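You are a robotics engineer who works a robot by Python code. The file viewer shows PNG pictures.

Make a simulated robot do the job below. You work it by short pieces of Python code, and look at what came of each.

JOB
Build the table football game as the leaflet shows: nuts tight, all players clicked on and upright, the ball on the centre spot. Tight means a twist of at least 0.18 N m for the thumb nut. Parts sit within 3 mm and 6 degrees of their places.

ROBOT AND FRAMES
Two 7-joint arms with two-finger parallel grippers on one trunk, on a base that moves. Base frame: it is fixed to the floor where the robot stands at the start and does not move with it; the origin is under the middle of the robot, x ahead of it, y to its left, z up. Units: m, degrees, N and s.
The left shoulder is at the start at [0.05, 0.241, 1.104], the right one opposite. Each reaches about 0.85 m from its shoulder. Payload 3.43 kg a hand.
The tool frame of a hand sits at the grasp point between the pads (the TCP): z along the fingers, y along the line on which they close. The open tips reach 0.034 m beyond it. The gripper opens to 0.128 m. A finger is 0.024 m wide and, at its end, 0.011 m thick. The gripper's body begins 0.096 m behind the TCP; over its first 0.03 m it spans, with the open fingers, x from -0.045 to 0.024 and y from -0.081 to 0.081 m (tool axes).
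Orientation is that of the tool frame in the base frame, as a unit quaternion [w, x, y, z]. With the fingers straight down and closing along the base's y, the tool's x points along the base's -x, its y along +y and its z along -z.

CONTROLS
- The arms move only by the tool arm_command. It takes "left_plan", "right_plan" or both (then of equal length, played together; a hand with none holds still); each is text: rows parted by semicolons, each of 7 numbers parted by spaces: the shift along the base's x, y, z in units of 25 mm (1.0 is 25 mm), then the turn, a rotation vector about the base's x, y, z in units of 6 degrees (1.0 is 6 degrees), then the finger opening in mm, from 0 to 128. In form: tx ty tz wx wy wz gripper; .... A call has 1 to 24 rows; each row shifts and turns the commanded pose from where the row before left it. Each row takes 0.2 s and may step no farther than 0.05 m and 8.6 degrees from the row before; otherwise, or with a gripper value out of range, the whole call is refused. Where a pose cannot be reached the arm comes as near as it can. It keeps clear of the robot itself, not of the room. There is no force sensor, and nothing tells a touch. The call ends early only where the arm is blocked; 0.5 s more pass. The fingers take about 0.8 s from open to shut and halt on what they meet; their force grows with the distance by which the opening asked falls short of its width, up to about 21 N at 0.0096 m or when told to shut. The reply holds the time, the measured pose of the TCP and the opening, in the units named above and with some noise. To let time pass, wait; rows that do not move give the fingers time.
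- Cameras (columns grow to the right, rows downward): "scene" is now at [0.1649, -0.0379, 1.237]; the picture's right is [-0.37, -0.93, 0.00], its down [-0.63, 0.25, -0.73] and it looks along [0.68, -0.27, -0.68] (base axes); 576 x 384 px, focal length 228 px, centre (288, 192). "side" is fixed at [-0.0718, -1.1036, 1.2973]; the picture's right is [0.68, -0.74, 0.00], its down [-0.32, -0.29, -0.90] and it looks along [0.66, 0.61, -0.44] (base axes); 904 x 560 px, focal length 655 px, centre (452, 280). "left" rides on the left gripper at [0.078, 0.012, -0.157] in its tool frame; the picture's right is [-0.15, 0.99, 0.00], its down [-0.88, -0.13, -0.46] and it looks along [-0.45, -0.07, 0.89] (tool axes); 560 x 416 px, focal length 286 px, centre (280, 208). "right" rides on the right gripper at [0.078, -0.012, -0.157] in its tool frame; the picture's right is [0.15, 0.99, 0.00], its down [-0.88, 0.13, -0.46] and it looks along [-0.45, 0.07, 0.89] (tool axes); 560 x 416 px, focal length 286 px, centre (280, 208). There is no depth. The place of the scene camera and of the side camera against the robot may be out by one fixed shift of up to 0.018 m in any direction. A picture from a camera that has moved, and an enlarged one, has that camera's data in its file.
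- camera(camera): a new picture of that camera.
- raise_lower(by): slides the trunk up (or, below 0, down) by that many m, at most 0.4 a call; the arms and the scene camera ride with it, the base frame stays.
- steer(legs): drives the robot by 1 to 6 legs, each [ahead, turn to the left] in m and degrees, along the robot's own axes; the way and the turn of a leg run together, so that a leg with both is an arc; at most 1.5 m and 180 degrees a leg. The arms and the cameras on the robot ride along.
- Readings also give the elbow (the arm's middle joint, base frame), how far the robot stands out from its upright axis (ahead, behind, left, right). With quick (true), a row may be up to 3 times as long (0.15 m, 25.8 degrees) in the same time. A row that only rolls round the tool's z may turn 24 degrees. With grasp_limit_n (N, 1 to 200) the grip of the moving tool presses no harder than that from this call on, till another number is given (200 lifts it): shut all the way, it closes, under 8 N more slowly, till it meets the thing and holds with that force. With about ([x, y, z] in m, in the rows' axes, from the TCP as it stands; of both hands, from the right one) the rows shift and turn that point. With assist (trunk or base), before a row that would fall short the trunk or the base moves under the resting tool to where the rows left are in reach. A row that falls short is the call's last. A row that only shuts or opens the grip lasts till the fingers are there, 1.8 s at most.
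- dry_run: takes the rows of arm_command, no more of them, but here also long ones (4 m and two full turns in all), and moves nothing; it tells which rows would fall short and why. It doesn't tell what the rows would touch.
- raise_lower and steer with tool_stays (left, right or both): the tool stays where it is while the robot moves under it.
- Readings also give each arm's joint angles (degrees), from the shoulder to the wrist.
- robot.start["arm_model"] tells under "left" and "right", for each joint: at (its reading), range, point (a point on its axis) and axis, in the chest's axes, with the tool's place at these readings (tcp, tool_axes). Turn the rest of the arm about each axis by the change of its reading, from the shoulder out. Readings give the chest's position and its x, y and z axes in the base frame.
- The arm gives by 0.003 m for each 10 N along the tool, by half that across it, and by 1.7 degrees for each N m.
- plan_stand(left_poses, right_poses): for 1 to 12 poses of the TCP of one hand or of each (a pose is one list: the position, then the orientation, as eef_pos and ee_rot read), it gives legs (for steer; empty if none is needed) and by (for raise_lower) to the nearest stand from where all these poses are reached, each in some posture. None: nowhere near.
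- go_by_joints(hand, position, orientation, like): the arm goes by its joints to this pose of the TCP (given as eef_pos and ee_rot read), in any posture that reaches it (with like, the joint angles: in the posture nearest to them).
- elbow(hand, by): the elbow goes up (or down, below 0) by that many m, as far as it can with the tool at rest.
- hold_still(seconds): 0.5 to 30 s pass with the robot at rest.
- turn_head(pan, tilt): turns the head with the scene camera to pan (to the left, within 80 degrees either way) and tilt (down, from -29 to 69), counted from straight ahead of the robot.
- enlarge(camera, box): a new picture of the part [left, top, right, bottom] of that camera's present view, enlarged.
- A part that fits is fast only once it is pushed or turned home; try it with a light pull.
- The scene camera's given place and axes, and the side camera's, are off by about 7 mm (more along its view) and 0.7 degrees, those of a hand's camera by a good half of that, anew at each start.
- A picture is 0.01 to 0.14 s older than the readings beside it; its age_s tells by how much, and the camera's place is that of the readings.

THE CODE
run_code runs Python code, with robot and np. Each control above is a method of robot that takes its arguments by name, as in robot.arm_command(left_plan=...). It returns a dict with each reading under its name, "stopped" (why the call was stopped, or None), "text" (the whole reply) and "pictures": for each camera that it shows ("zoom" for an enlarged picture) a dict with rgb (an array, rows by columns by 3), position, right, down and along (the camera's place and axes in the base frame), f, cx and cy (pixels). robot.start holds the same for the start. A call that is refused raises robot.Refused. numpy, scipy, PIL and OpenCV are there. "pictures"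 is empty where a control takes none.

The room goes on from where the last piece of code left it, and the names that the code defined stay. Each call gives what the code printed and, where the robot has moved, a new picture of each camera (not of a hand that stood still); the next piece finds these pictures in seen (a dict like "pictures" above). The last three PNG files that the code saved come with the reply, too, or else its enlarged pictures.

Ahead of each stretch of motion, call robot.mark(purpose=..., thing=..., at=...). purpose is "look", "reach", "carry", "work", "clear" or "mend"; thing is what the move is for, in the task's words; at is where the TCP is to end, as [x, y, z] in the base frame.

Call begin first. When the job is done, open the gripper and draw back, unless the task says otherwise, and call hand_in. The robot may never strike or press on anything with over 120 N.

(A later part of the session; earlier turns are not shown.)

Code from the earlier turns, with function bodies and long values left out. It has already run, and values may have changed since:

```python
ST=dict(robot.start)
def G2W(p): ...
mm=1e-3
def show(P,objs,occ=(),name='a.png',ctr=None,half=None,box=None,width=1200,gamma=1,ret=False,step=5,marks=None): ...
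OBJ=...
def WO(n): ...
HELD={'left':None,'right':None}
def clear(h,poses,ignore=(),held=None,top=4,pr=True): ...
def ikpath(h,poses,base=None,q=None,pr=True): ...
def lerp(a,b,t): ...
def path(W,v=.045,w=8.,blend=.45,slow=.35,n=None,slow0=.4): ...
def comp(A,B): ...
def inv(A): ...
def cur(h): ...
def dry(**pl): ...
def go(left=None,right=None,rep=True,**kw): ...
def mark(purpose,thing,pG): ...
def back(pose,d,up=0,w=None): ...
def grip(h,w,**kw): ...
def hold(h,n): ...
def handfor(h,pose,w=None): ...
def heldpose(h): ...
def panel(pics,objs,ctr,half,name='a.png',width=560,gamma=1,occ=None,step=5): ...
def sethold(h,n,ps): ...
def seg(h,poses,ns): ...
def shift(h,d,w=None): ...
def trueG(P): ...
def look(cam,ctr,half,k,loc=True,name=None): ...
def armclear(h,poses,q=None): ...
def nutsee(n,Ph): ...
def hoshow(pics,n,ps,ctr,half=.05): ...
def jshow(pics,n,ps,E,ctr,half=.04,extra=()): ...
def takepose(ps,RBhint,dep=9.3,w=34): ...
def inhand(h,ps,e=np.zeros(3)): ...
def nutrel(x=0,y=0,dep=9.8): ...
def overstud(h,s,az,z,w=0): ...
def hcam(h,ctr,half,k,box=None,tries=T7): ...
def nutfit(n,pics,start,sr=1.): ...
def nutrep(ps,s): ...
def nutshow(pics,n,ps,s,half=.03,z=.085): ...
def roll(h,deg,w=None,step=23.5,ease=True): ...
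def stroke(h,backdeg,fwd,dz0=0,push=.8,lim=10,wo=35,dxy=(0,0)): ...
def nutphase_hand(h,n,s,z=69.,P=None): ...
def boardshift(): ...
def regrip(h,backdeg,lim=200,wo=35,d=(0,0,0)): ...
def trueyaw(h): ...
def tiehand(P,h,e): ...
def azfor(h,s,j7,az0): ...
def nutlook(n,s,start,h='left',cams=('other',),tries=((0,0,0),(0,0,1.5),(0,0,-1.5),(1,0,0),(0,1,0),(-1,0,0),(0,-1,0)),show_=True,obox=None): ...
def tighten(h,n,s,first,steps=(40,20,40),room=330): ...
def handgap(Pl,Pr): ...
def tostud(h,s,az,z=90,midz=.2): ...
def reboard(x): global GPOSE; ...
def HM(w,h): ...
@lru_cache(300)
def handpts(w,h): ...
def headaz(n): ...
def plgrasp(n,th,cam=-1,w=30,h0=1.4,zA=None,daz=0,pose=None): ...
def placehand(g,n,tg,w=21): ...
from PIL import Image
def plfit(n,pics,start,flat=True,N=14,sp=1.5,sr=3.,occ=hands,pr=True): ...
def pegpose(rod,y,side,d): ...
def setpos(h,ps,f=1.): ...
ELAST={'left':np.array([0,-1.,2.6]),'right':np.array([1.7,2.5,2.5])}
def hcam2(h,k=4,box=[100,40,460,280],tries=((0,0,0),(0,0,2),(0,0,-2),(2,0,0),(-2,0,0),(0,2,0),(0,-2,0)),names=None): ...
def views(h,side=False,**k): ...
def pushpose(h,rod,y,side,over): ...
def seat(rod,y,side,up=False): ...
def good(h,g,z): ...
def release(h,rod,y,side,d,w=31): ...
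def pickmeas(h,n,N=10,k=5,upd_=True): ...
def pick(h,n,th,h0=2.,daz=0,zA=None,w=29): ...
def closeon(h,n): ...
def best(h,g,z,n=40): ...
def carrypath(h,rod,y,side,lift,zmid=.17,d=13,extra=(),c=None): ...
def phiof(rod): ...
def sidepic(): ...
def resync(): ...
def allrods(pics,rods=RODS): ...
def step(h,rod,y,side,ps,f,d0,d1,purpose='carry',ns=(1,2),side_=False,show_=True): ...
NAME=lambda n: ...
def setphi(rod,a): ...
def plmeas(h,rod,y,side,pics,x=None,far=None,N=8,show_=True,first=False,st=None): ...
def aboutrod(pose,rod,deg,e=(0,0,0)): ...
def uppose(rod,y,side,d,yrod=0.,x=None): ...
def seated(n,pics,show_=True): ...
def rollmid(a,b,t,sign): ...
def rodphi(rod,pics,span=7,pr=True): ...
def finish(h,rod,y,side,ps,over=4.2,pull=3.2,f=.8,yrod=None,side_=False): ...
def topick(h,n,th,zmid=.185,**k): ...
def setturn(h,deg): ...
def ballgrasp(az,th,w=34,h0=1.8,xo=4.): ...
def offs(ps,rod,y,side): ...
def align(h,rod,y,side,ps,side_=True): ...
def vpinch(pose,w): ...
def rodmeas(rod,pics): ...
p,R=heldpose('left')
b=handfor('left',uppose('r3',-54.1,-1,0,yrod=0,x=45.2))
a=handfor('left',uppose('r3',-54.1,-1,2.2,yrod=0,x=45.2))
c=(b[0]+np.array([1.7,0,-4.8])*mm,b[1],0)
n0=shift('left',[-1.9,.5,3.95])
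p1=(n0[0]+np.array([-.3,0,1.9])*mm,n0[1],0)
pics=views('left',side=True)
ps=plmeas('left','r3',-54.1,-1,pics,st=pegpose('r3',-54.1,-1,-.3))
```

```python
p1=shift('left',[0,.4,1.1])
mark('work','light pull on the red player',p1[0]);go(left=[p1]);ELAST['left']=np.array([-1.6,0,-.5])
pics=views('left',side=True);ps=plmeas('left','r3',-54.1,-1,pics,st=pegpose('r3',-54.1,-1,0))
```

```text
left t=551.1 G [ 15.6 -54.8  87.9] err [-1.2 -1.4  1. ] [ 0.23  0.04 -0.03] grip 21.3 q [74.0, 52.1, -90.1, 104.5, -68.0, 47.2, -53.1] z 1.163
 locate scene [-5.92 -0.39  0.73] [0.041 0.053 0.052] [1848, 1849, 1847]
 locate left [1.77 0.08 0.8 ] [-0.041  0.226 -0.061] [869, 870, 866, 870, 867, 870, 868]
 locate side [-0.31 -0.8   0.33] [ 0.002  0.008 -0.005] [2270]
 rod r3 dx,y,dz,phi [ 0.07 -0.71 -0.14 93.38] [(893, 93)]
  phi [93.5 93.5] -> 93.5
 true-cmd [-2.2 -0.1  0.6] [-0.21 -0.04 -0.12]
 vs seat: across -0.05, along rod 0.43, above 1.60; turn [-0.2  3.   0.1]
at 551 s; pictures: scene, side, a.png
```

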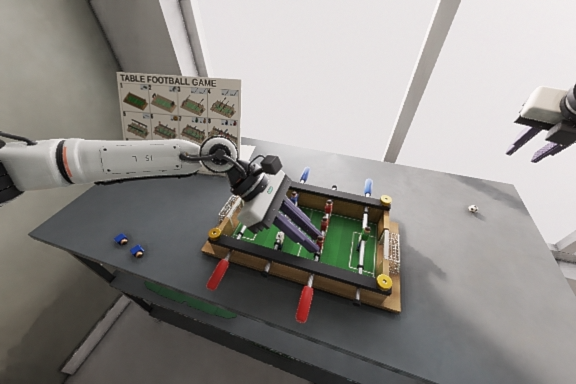

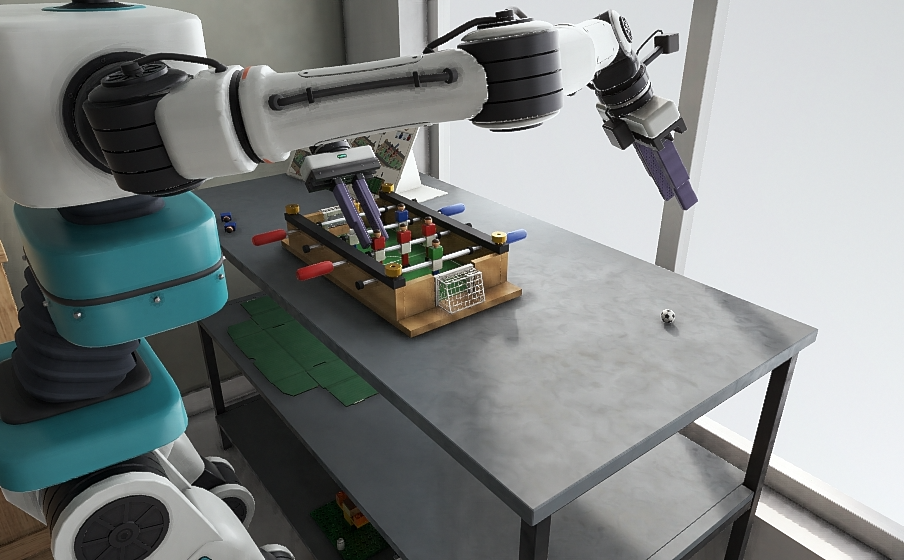

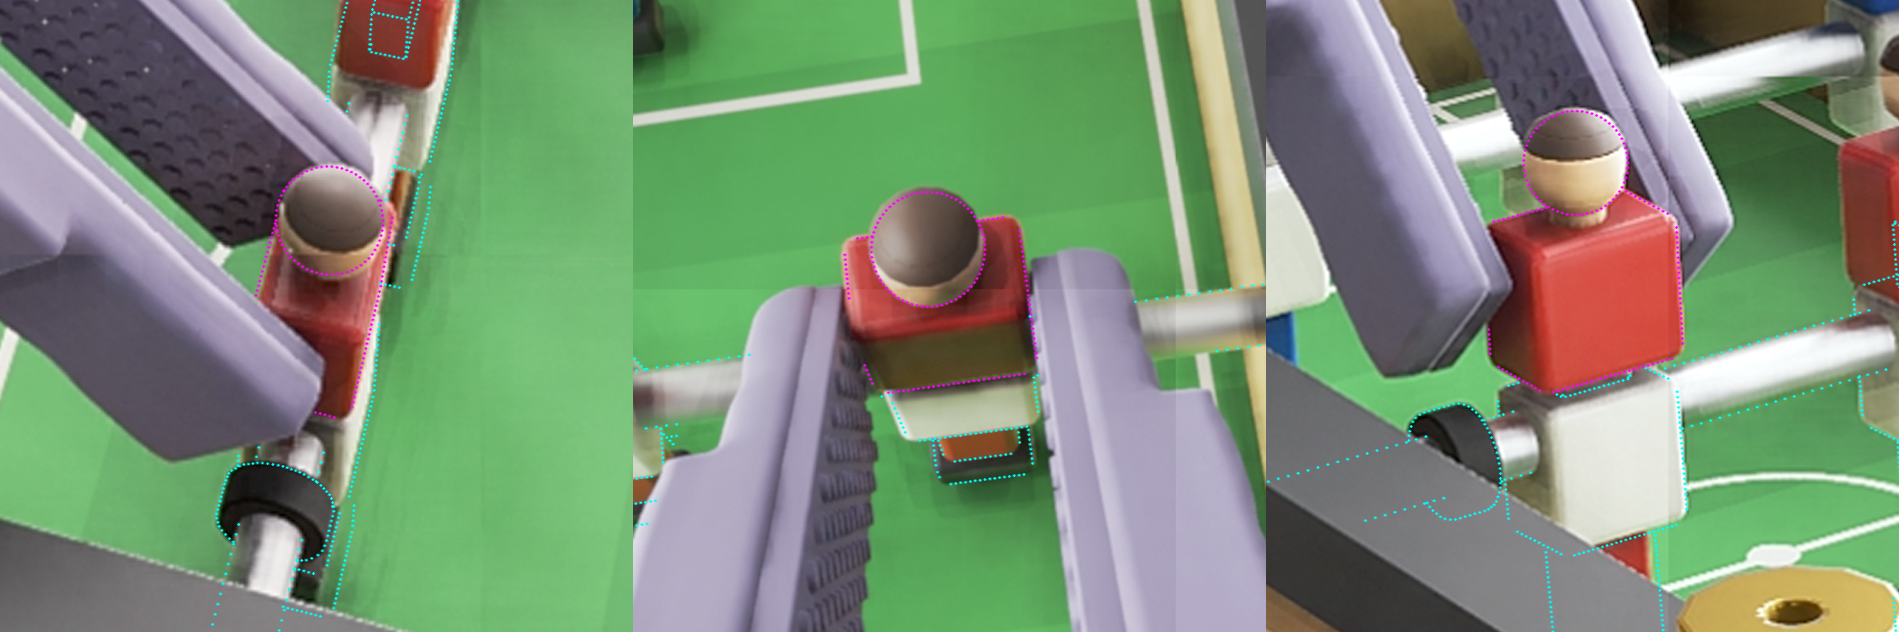

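```python
setpos('left',ps,1.)
a=handfor('left',uppose('r3',-54.1,-1,4,yrod=.3,x=45.5));b=handfor('left',uppose('r3',-54.1,-1,10.5,yrod=.2,x=45.4))
mark('mend','lift the red player off its peg to fit it afresh',b[0]);go(left=seg('left',[a,b],[2,2]));setphi('r3',91);ELAST['left']=np.array([-2,0,.5])
pics=views('left',side=True);ps=plmeas('left','r3',-54.1,-1,pics,N=12)
Pd=pics[2];show(Pd,[],[],name='b.png',ctr=G2W([.045,-.027,.066]),half=(.06,.04),width=1500)
```

```text
left t=552.2 G [ 16.2 -53.2  96. ] err [-1.4 -0.3  0.1] [0.2  0.01 0.04] grip 21.3 q [74.9, 52.2, -89.7, 104.8, -67.8, 47.9, -52.2] z 1.163
 locate scene [-5.97 -0.26  0.7 ] [0.038 0.047 0.052] [1874, 1875, 1875]
 locate left [0.48 0.11 1.23] [-0.071  0.292  0.074] [924, 923, 924, 924, 923, 924, 924]
 locate side [-0.28 -0.79  0.33] [ 0.002  0.009 -0.004] [2282]
 rod r3 dx,y,dz,phi [ 0.33  0.59 -0.11 90.47] [(871, 90)]
  phi [93.  90.5] -> 90.5
 true-cmd [-2.2  0.4 -0. ] [-0.26  0.01 -0.08]
 vs seat: across 0.54, along rod 0.19, above 10.09; turn [-0.  -0.8 -0.1]
at 552 s; pictures: scene, left, side, a.png, b.png
```

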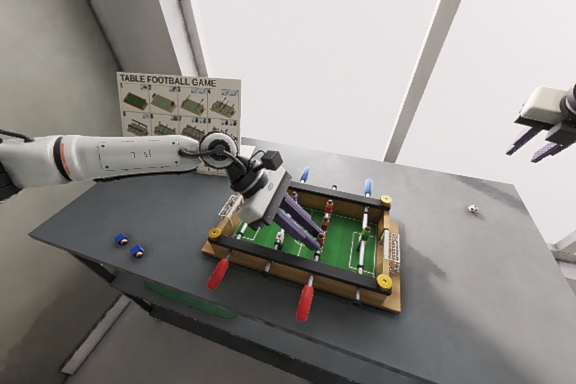

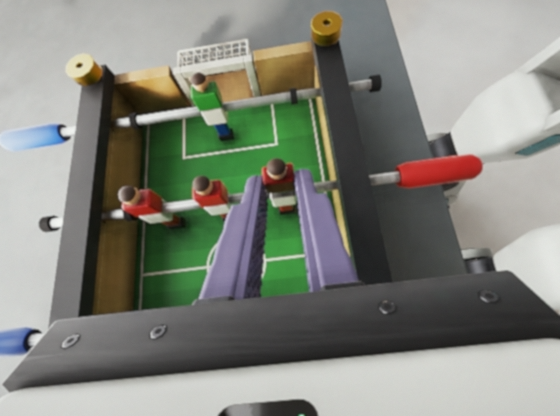

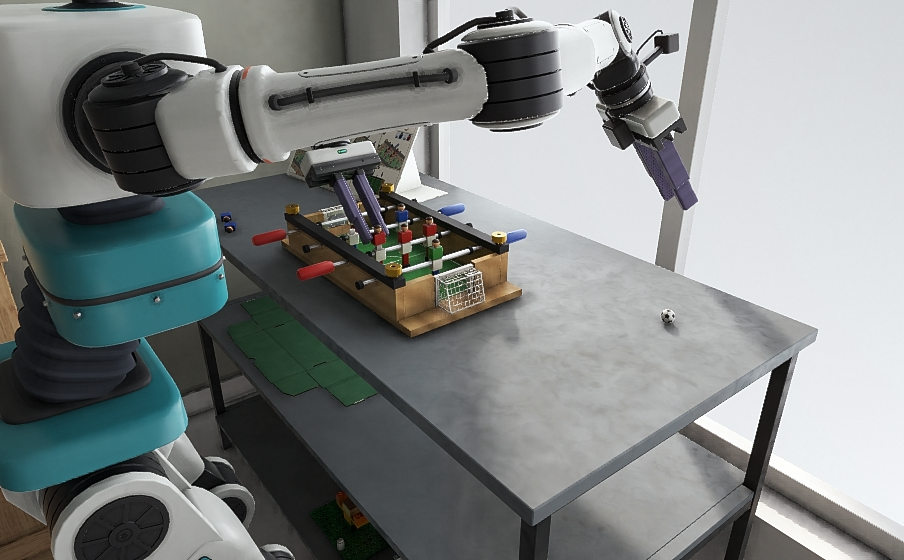

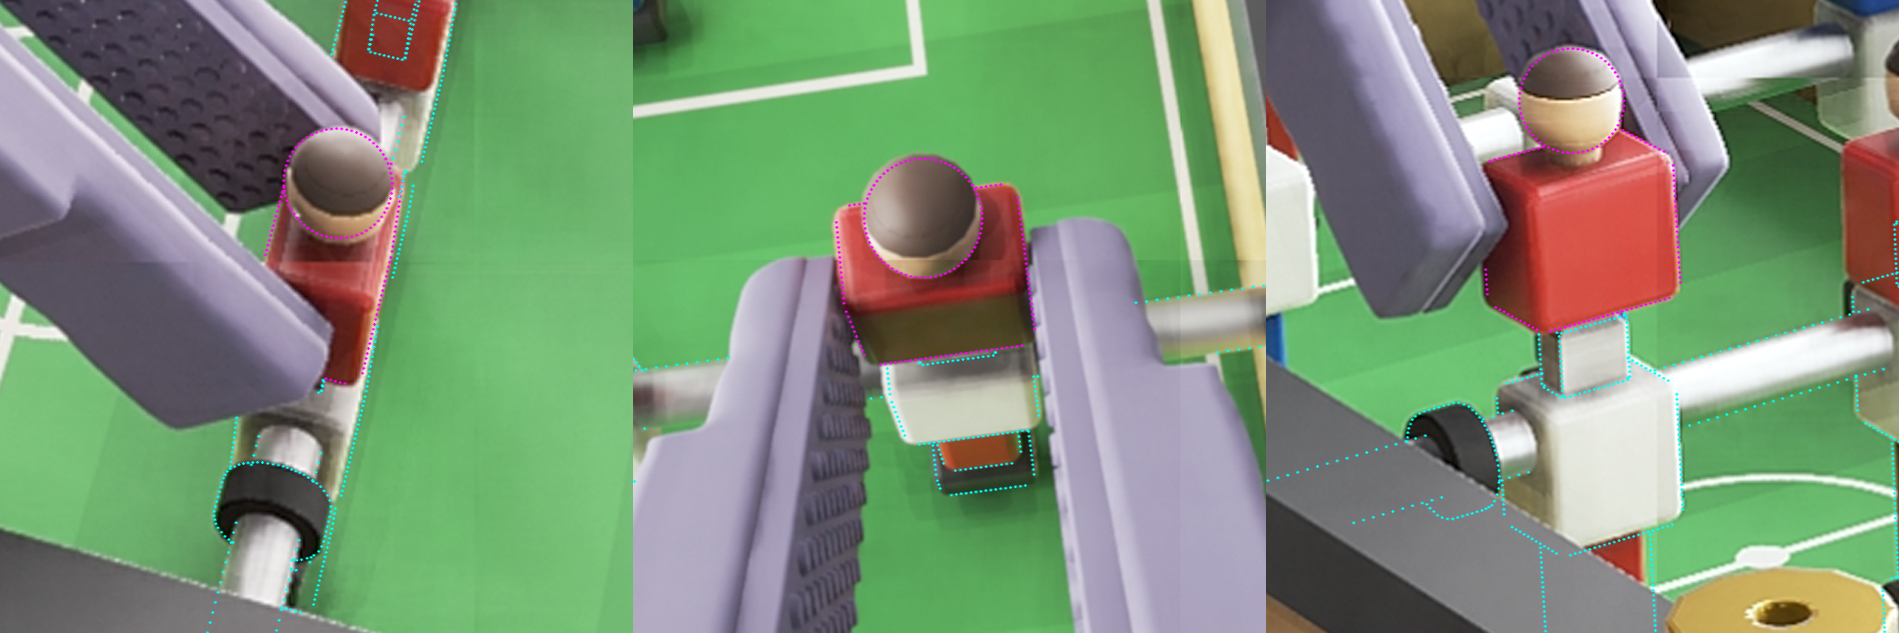

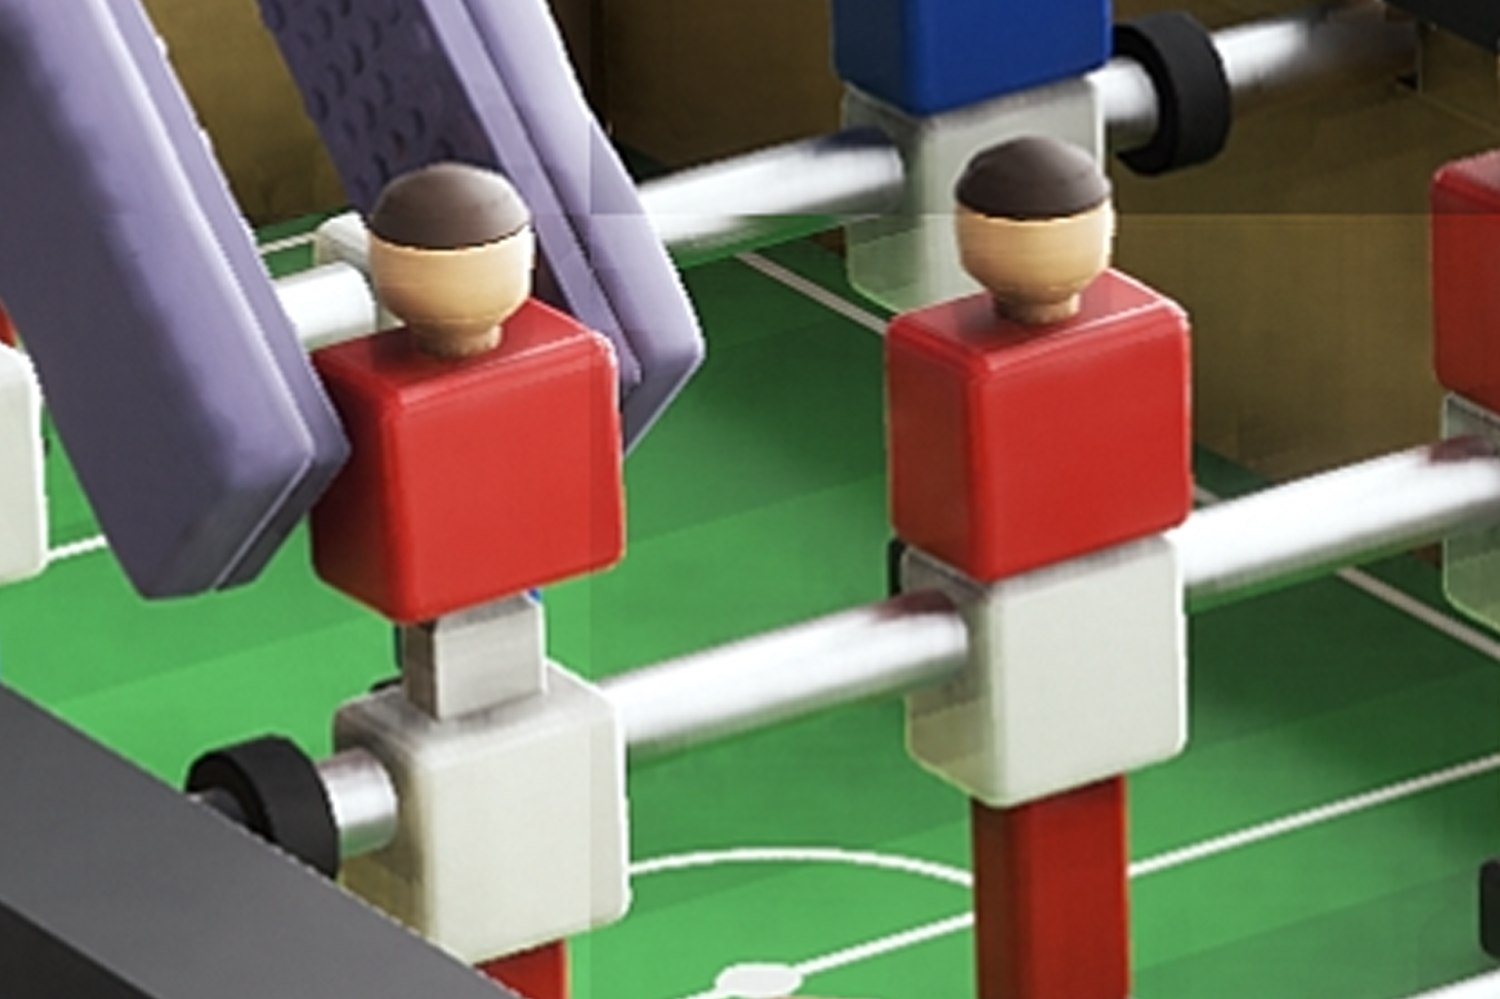

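```python
ps=step('left','r3',-54.1,-1,(ps[0]+np.array([.2,0,1.])*mm,ps[1]),1.,9.5,3.5,purpose='mend',ns=(1,2),side_=True)
o=offs(ps,'r3',-54.1,-1);assert np.abs(o[:2]).max()<1.1 and o[2]<5.5,o
def push(h,rod,y,side,ps,over=4.5,f=.8,side_=True):
    n=HELD[h][0];setpos(h,ps,f);e0=ELAST[h].copy();b=handfor(h,pegpose(rod,y,side,0));b=(b[0]+(cur(h)[1]-b[1])@(-HELD[h][1])*0,b[1],0);k=.36*np.sin(2*np.arccos(-b[1][2,2]))
    c=(b[0]+np.array([-side*k*over,0,-over])*mm,b[1],0)
    mark('work','click the '+NAME(n)+' on',c[0]);go(**{h:seg(h,[b,c],[2,2])});ELAST[h]=e0+[side*k*over,0,over-.4]
    pics=views(h,side=side_);return plmeas(h,rod,y,side,pics,st=pegpose(rod,y,side,0),N=12),e0
ps,e0=push('left','r3',-54.1,-1,ps);print(e0,ELAST['left'])
```

```text
left t=553.1 G [ 15.8 -54.3  87.7] err [-0.9 -1.3 -0.4] [0.34 0.11 0.  ] grip 21.3 q [73.4, 52.4, -89.7, 104.5, -67.7, 46.9, -53.7] z 1.163
 locate scene [-6.03 -0.48  0.7 ] [0.05  0.047 0.053] [1842, 1843, 1843]
 locate left [ 1.48 -0.1   1.88] [ 0.044  0.322 -0.012] [864, 863, 863, 863, 859, 866, 862]
 locate side [-0.3  -0.79  0.33] [ 0.002  0.008 -0.005] [2276]
 rod r3 dx,y,dz,phi [ 0.14  0.26 -0.09 93.39] [(869, 93)]
  phi [93.5 93.5] -> 93.5
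 true-cmd [-2.5  0.2  0. ] [-0.04  0.01 -0.05]
 vs seat: across -0.14, along rod 0.18, above 2.70; turn [ 0.1  2.5 -1. ]
 left t=554.1 G [ 13.2 -53.1  82.7] err [-3.7  0.2  3.5] [ 0.1   0.04 -0.04] grip 21.3 q [70.3, 53.0, -87.9, 103.0, -64.0, 46.0, -59.1] z 1.163
 locate scene [-5.86 -0.56  0.63] [0.054 0.054 0.055] [1834, 1833, 1834]
 locate left [0.42 0.41 1.02] [0.121 0.221 0.01 ] [992, 993, 989, 992, 992, 991, 990]
 locate side [-0.31 -0.78  0.34] [ 0.002  0.009 -0.005] [2277]
 rod r3 dx,y,dz,phi [ 0.41 -0.72 -0.13 94.78] [(868, 95)]
  phi [92. 95.] -> 94.8
 true-cmd [-3.9 -0.2  4.3] [-0.25  0.01 -0.2 ]
 vs seat: across 0.13, along rod 0.61, above -0.38; turn [ 0.4  0.3 -0.9]
[-2.5018  0.1502  0.0078] [-3.8551 -0.232   4.2878]
at 554 s; pictures: scene, left, side, a.png
```

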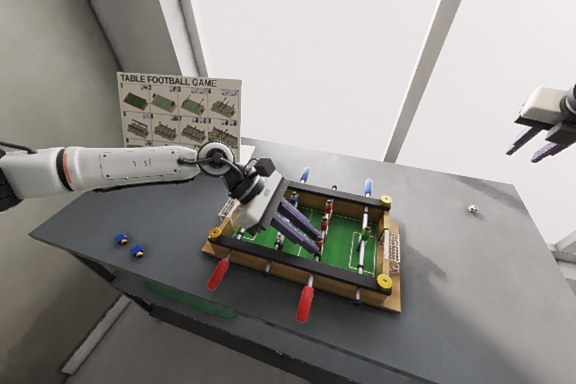

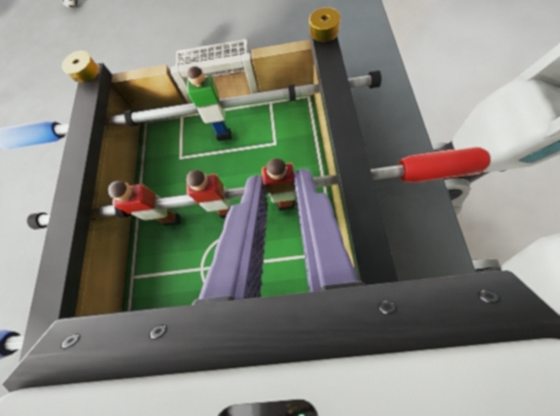

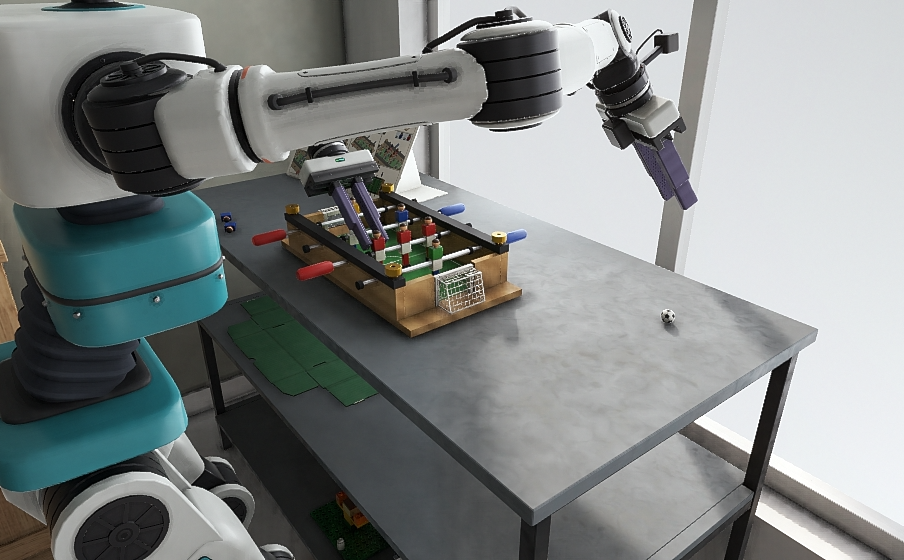

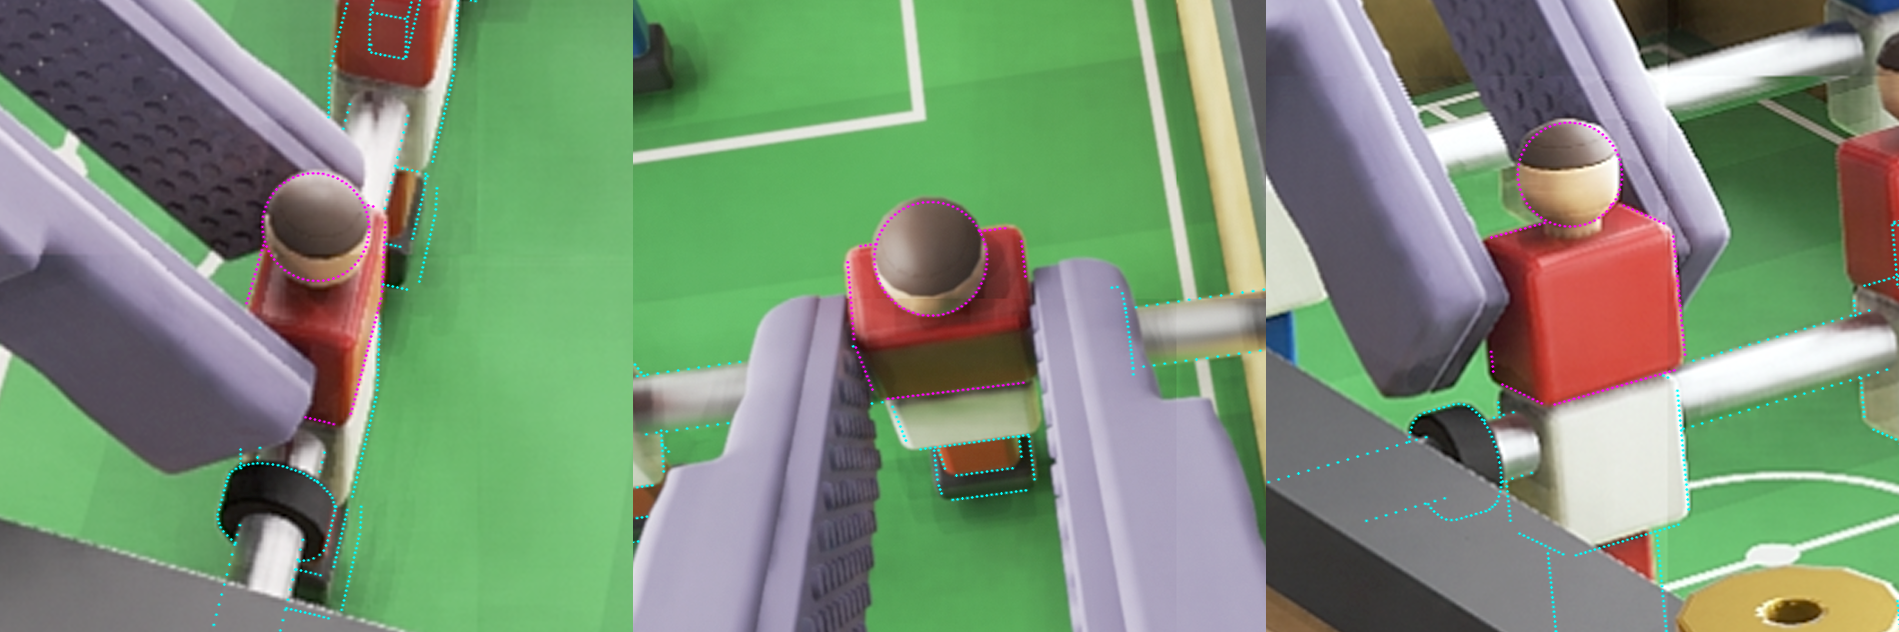

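```python
e=np.array([-2.3,.2,.3]);n0=shift('left',[-1.55,.2,4.]);n1=aboutrod(n0,'r3',4.5,e);p1=(n1[0]+np.array([-.3,0,2.])*mm,n1[1],0)
mark('work','turn the red players upright and try the last with a light pull',p1[0]);go(left=seg('left',[n0,n1,p1],[2,2,1]));ELAST['left']=e-[0,0,1.2];setphi('r3',90.5)
pics=views('left',side=True);ps=plmeas('left','r3',-54.1,-1,pics,st=pegpose('r3',-54.1,-1,0),N=12)
```

```text
left t=555.4 G [ 16.1 -53.5  87. ] err [-1.7 -0.4 -0.7] [ 0.    0.23 -0.17] grip 21.3 q [74.5, 51.4, -90.2, 104.4, -69.4, 47.9, -51.4] z 1.162
 locate scene [-5.86 -0.46  0.68] [0.045 0.058 0.052] [1853, 1853, 1853]
 locate left [ 1.37 -0.2   0.77] [ 0.004  0.226 -0.04 ] [802, 803, 802, 803, 805, 804, 802]
 locate side [-0.29 -0.79  0.34] [ 0.003  0.01  -0.004] [2274]
 rod r3 dx,y,dz,phi [ 0.23  0.57  0.33 90.31] [(937, 90)]
  phi [93.  90.5] -> 90.5
 true-cmd [-2.   0.8 -1.3] [-0.18  0.16 -0.23]
 vs seat: across 0.06, along rod 0.36, above -0.36; turn [-0.   0.9 -0.1]
at 555 s; pictures: scene, left, side, a.png
```

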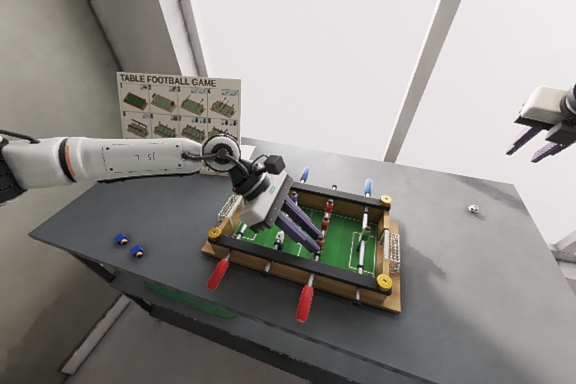

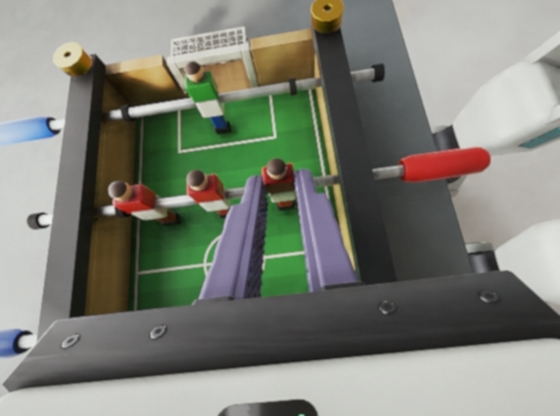

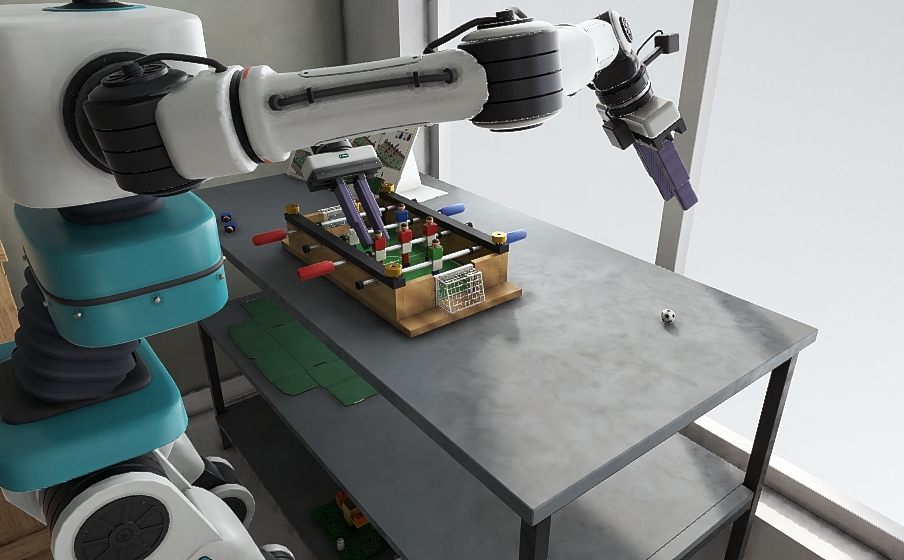

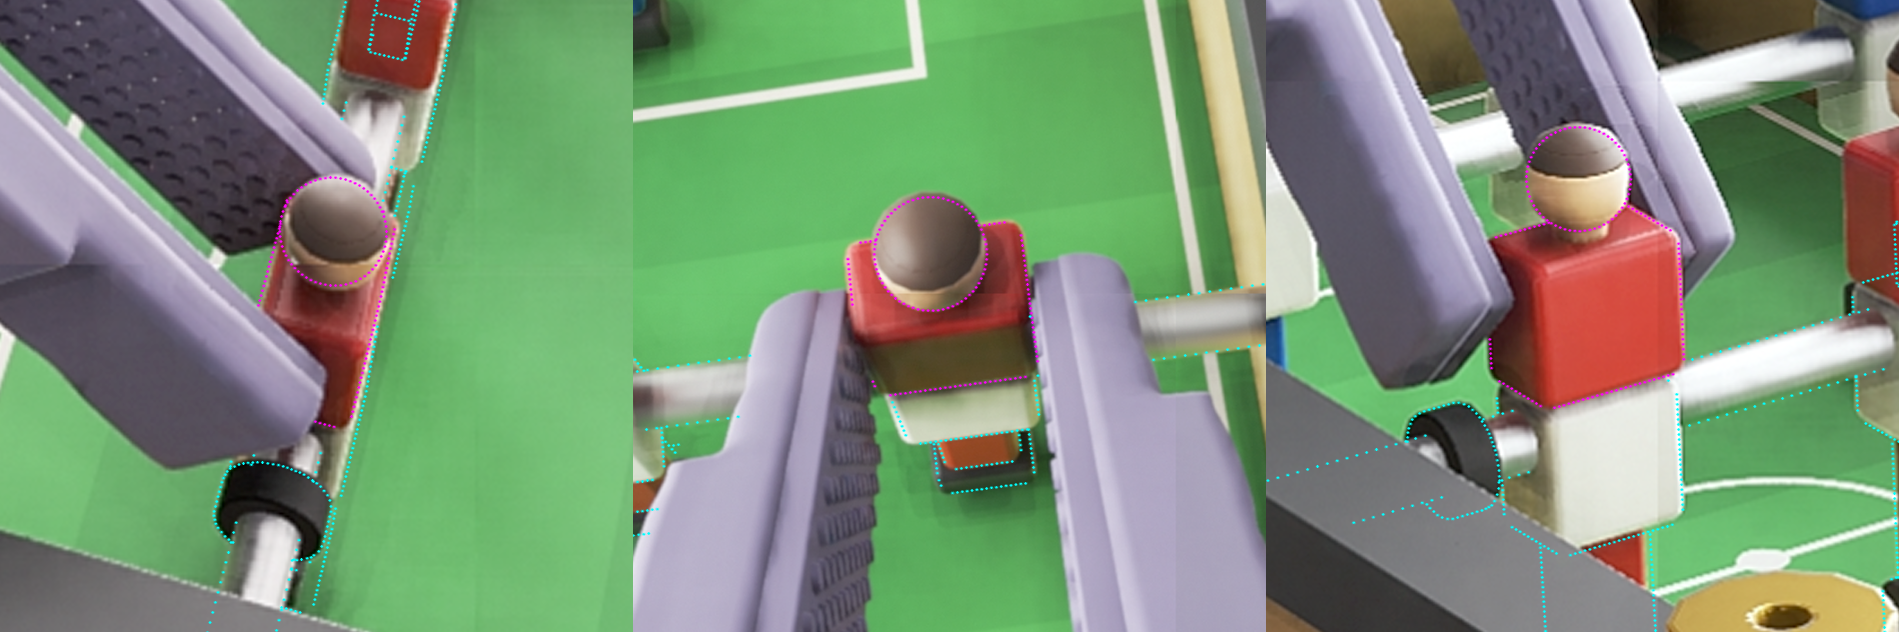

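```python
mark('clear','red player',cur('left')[0])
release('left','r3',-54.1,-1,[.3,-.3,-1.6])
for n in('blueB','blueA'):
  for cam in(1,-1):
    c=cur('left');g=plgrasp(n,45,cam=cam,w=32,h0=2.);hov=back(g,.022,.018);u=back(c,.03,.05);pre=back(g,.045,.07)
    if cam==1: m=lerp(u,hov,.5);ms=[(m[0]*[1,1,0]+[0,0,.185],m[1],32)]
    else: ms=[(lambda m:(m[0]*[1,1,0]+[0,0,.185],m[1],32))(rollmid(u,pre,t,-1)[0]) for t in(.33,.66)]
    PL=path([c,u]+ms+[pre,hov]);print(n,cam,len(PL));Q,E=ikpath('left',PL+[g]);clear('left',PL+[g],top=6);armclear('left',PL+[g]);dry(left=PL+[g])
    ph=comp(seat('b3',0,-1),comp(inv(OBJ[n][1:]),g[:2]))+(22,);clear('left',[ph],top=5)
Image.new('RGB',(8,8)).save('t.png')
```

```text
left t=556.2 G [ 16.3 -53.2  87.4] err [-1.8  0.1  1.3] [ 0.    0.23 -0.17] grip 30.3 q [74.6, 51.4, -90.2, 104.3, -69.4, 48.0, -51.4] z 1.163
blueB 1 16
 ik left maxerr 38.8@12 end [  68.   80. -112.  134. -161.   93.  -47.] min j4 106 j7 -55..-44 j6 51..108
 clear left ['fing-table 2@16', 'fing-blueB 5@16', 'fing-redA 9@0', 'fing-redC 16@0', 'fing-rail2 16@0', 'fing-r3 17@0']
 arm clear (np.float64(0.07958118610063582), 'rail2', 16)
 dry: left hand would fall short: row 12, 13 (row 12: joint 4 at its end (1 is at the shoulder); short by 0.006 m and 1.0 degrees; another posture of the arm reaches the last pose; with assist the robot looks for a place from which the rows are in reach)
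 clear left ['fing-b3 1@0', 'fing-blueC 15@0', 'fing-yellow 24@0', 'fing-rk 32@0']
blueB -1 25
 ik left maxerr 52.8@20 end [  68.   80. -112.  134. -161.   93.  133.] min j4 106 j7 -50..133 j6 51..111
 clear left ['fing-table 2@25', 'fing-blueB 5@25', 'fing-redA 9@0', 'fing-redC 16@0', 'fing-rail2 16@0', 'fing-r3 17@0']
 arm clear (np.float64(0.07433231986068657), 'room', 24)
 dry: left hand would fall short: row 16, 17, 18, 19, 20, 21, 22, 23, 24 (row 16: joint 4 at its end (1 is at the shoulder); short by 0.01 m and 4.0 degrees; another posture of the arm reaches the last pose; with assist the robot looks for a place from which the rows are in reach)
 clear left ['fing-b3 1@0', 'fing-blueC 15@0', 'fing-yellow 26@0', 'fing-rk 34@0']
blueA 1 16
 ik left maxerr 0.1@13 end [  62.   82.  -99.  122. -152.   89.  -49.] min j4 106 j7 -56..-44 j6 51..104
 clear left ['fing-table 2@16', 'fing-blueA 5@16', 'fing-redA 8@0', 'fing-redC 16@0', 'fing-rail2 16@0', 'fing-r3 17@0']
 arm clear (np.float64(0.07853051263535728), 'room', 13)
 dry: every row is in reach
 clear left ['fing-b3 1@0', 'fing-blueC 15@0', 'fing-yellow 24@0', 'fing-rk 32@0']
blueA -1 27
 ik left maxerr 0.1@23 end [  54.   82.  -91.  122. -153.   90.  130.] min j4 106 j7 -50..130 j6 51..104
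 clear left ['fing-table 2@27', 'fing-blueA 5@27', 'fing-redA 9@0', 'fing-redC 16@0', 'fing-rail2 16@0', 'fing-r3 17@0']
 arm clear (np.float64(0.07522517735743207), 'room', 23)
 dry: every row is in reach
 clear left ['fing-b3 1@0', 'fing-blueC 15@0', 'fing-yellow 26@0', 'fing-rk 34@0']
at 556 s; pictures: scene, left, side, t.png
```

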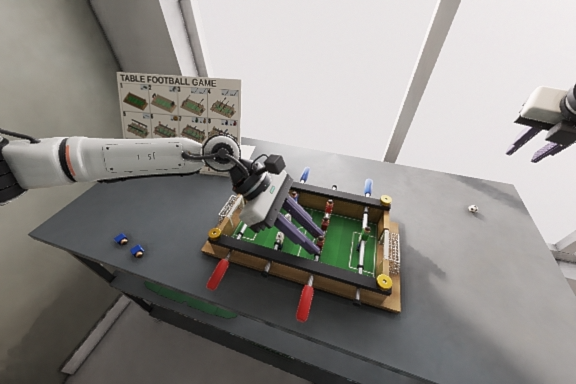

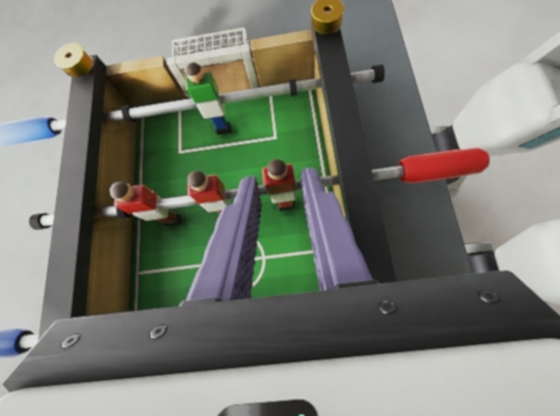

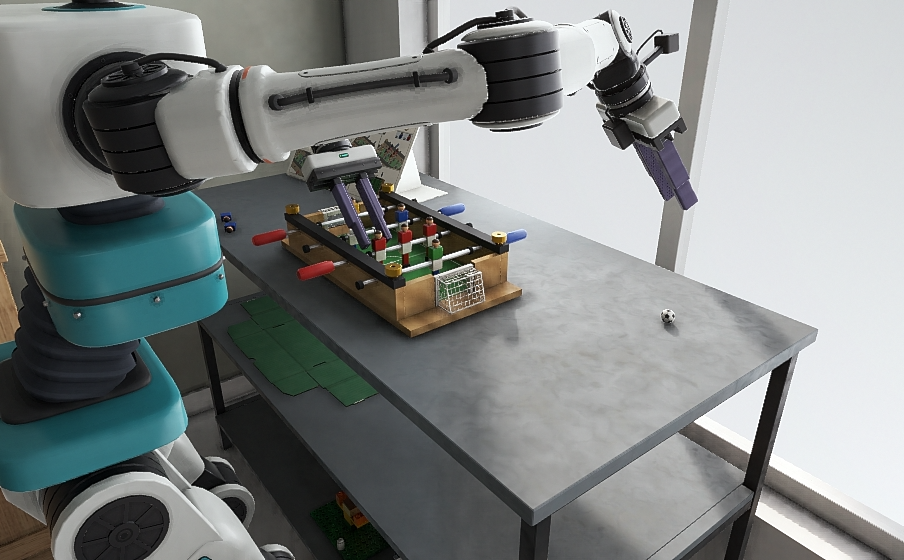

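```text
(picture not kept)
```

```python
Ps=look('scene',[-.42,-.15,-.01],(.08,.06),6,loc=False);Ps['d']=pics[0]['d'].copy()
Pd=look('side',[-.42,-.15,-.01],(.06,.05),6);Pd['d']=pics[2]['d'].copy()
for n in('blueA','blueB'):
    q=plfit(n,[Ps,Pd],OBJ[n][1:],N=8,sp=1.5);print(n,(q[0]*1e3).round(1),(OBJ[n][1]*1e3).round(1))
panel([Ps,Pd],[WO('blueA'),WO('blueB')],np.array([-.415,-.155,-.01]),.055,width=700,gamma=.8,name='b.png')
n='blueA';c=cur('left');g=plgrasp(n,45,cam=1,w=33,h0=2.);hov=back(g,.02,.018);u=back(c,.03,.05);pre=back(g,.035,.06);m=lerp(u,hov,.5)
PL=path([c,u,(m[0]*[1,1,0]+[0,0,.185],m[1],33),pre,hov]);assert clear('left',PL)>.005 and dry(left=PL+[g])
mark('reach','blue player',hov[0]);go(left=PL)
ps=pickmeas('left',n,upd_=False,N=14)
```

```text
105 [-0.4  0.  -0.  -0.  -0.  -0.5]
   105 [-0.4  0.  -0.  -0.  -0.  -0.6]
   105 [-0.4  0.  -0.  -0.  -0.  -0.5]
   105 [-0.4  0.  -0.  -0.  -0.  -0.5]
blueA [-459.  -142.4   -9.1] [-458.6 -142.5   -9.1]
   110 [-0.  -0.2  0.1  0.   0.  -0.2]
   110 [-0.1 -0.2  0.   0.   0.  -0.3]
   110 [-0.1 -0.2  0.   0.   0.  -0.3]
   110 [-0.  -0.2  0.1  0.   0.  -0.3]
blueB [-392.5 -155.6   -8.9] [-392.5 -155.5   -9. ]
 clear left ['fing-redA 8@0', 'fing-r3 16@0', 'fing-redC 16@0', 'fing-rail2 16@0']
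 dry: every row is in reach
 left t=559.9 G [-418.1 -155.2   50.1] err [-0.6 -0.7 -0.5] [-0.16  0.09 -0.19] grip 32.8 q [72.8, 82.3, -107.7, 126.0, -150.2, 92.4, -48.9] z 1.175
   115 [ 2.  -0.2  0.   0.   0.  -0.1]
   114 [ 2.  -0.3  0.1  0.   0.  -0.1]
   114 [ 2.  -0.2  0.   0.   0.  -0.1]
   114 [ 2.  -0.2  0.1  0.   0.  -0.1]
  blueA [-456.7 -142.7   -9. ] was [-458.6 -142.5   -9.1] az -16.3 was -16.2
at 560 s; pictures: scene, left, side, b.png, a.png
```

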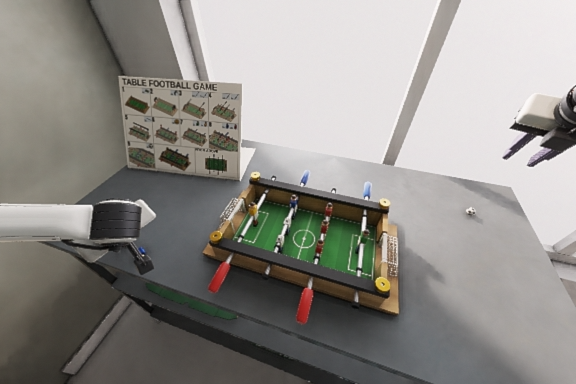

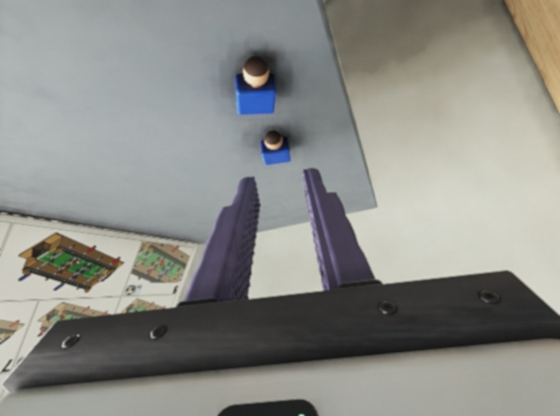

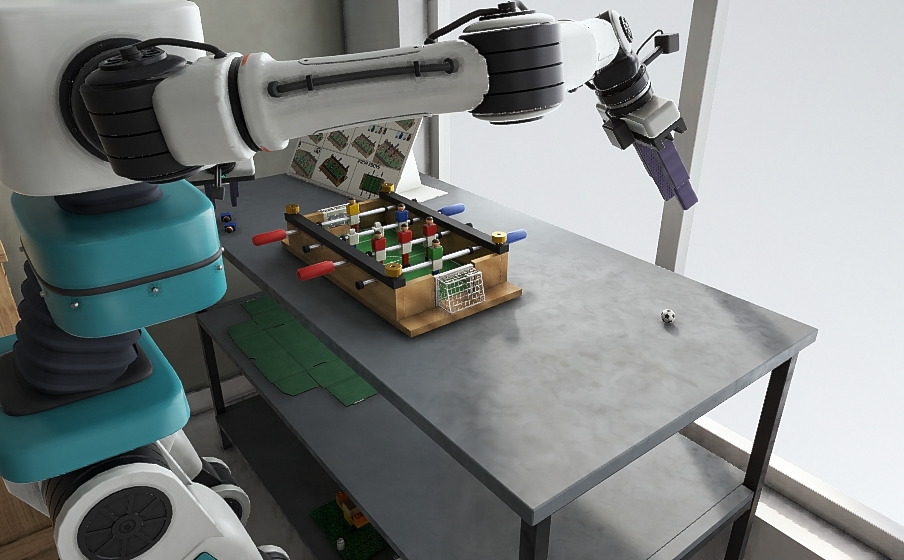

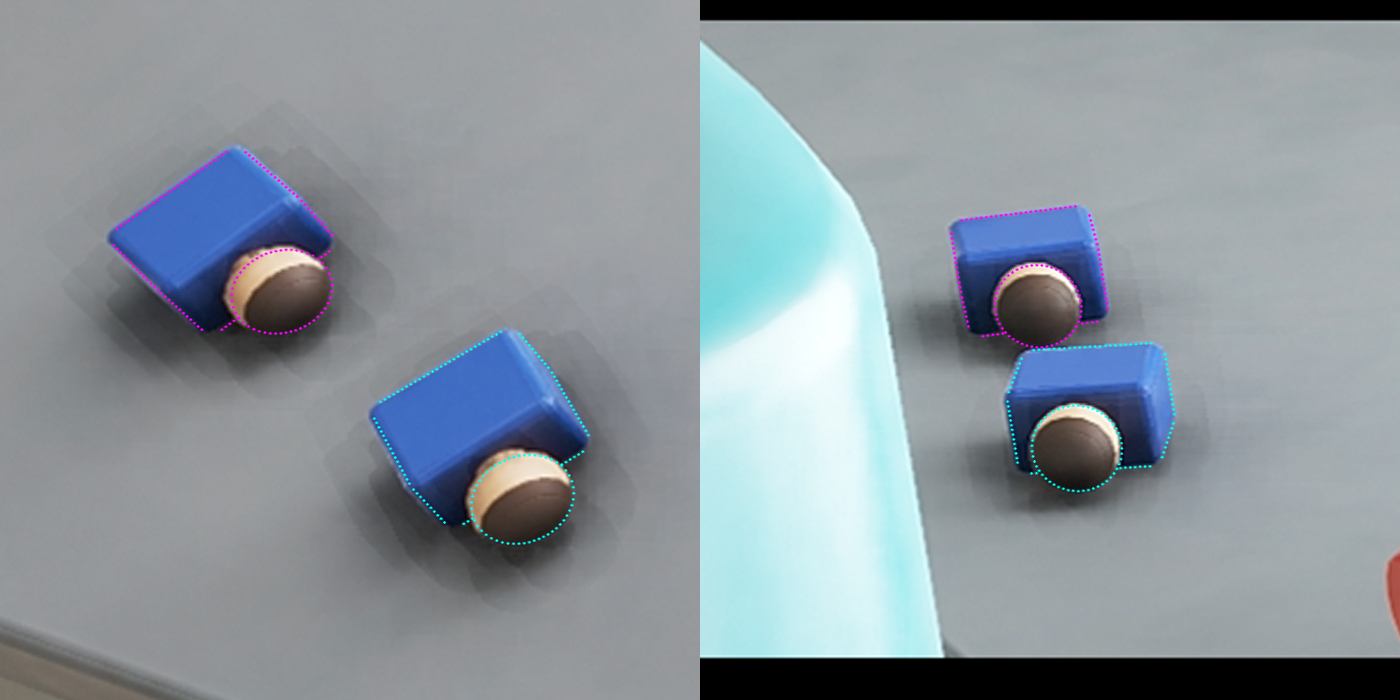

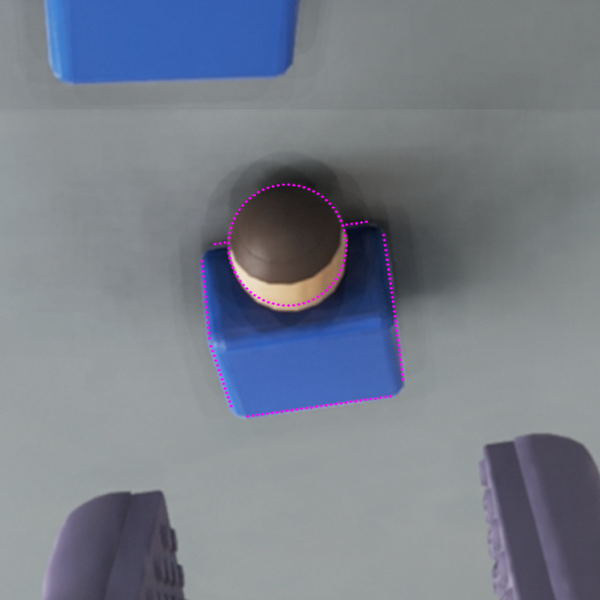

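```python
OBJ[n][1]=np.array([-.458,-.1426,-.009])
g=plgrasp(n,45,cam=1,w=29,h0=2.,zA=12.5);PL=path([cur('left'),back(g,.006,.01),g],n=5);clear('left',PL)
mark('reach','blue player',g[0]);go(left=PL,rep=False);grip('left',0,grasp_limit_n=5,rep=False);grip('left',0,grasp_limit_n=200)
assert 20<ST['left_grip_width']*1e3<23
pickmeas('left',n,upd_=False,N=12);Image.open('a.png').save('b.png');hold('left',n)
c=cur('left');hv=handfor('left',pegpose('b3',0,-1,14.5));hv2=handfor('left',pegpose('b3',0,-1,62))
up=(c[0]+np.array([-.005,.005,.06]),lerp(c,hv,.08)[1],0);m=lerp(up,hv2,.5);m=(m[0]*[1,1,0]+[-.03,0,.18],m[1],0)
PL=path([c,up,m,hv2,hv]);print(len(PL));ikpath('left',PL);d1=clear('left',PL[2:-1]);armclear('left',PL);assert dry(left=PL) and d1>.008
mark('carry','blue player to the blue three-player rod',hv[0]);go(left=PL)
ELAST['left']=np.array([-1.2,0,-.5])
pics=views('left',side=True);ps=plmeas('left','b3',0,-1,pics,first=True,N=14)
t=trueG(pics[1]);ih=comp(inv(t),ps);print('true in hand',(ih[0]*1e3).round(1),'tip plane to rod axis %.1f'%((ih[0]-ih[1][:,2]*.0065)[2]*1e3-34))
```

```text
clear left ['fing-table 2@4', 'fing-blueA 4@2', 'fing-blueB 20@4']
 left t=563.0 G [-433.  -151.1   18.8] err [-2.  -0.7  0.3] [-0.16  0.09 -0.19] grip 21.6 q [69.5, 80.6, -109.3, 120.6, -152.8, 87.2, -47.1] z 1.175
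   117 [ 3.3 -1.9 -0.5 -0.  -0.  -0.3]
   116 [ 3.3 -1.8 -0.6 -0.  -0.  -0.4]
   115 [ 3.3 -1.8 -0.6 -0.  -0.  -0.4]
   115 [ 3.3 -1.8 -0.6 -0.  -0.  -0.4]
  blueA [-454.7 -144.4   -9.5] was [-458.  -142.6   -9. ] az -16.6 was -16.2
14
 ik left maxerr 0.0@0 end [ 66.  53. -74.  88. -65.  64. -67.] min j4 88 j7 -67..-53 j6 64..93
 clear left ['fing-b3 19@10', 'held-b3 25@10', 'fing-blueC 28@10', 'held-blueC 34@10']
 arm clear (np.float64(0.06504136270053902), 'room', 1)
 dry: every row is in reach
 left t=566.3 G [-74.1   0.3 100.7] err [-3.2 -0.6  0.5] [ 0.24  0.05 -0.13] grip 21.6 q [72.4, 54.5, -83.6, 88.6, -60.2, 61.1, -69.2] z 1.173
 locate scene [-5.93 -0.38  0.52] [0.037 0.043 0.052] [2143, 2143, 2142]
 locate left [ 0.49 -0.65  1.83] [-0.128  0.03  -0.061] [1034, 1034, 1034, 1035, 1034, 1034, 1034]
 locate side [-0.3  -0.66  0.42] [-0.004  0.011 -0.009] [2296]
 rod b3 dx,y,dz,phi [-0.64  0.92 -0.33 89.21] [(972, 89)]
  phi [91.8 89.3] -> 89.3
 true-cmd [-3.5  0.3 -0.5] [ 0.01 -0.17 -0.23]
 vs seat: across -0.19, along rod -0.52, above 14.85; turn [ 0.3  1.7 -0.6]
true in hand [ 1.4  0.7 40.2] tip plane to rod axis 10.8
at 566 s; pictures: scene, left, side, b.png, a.png
```

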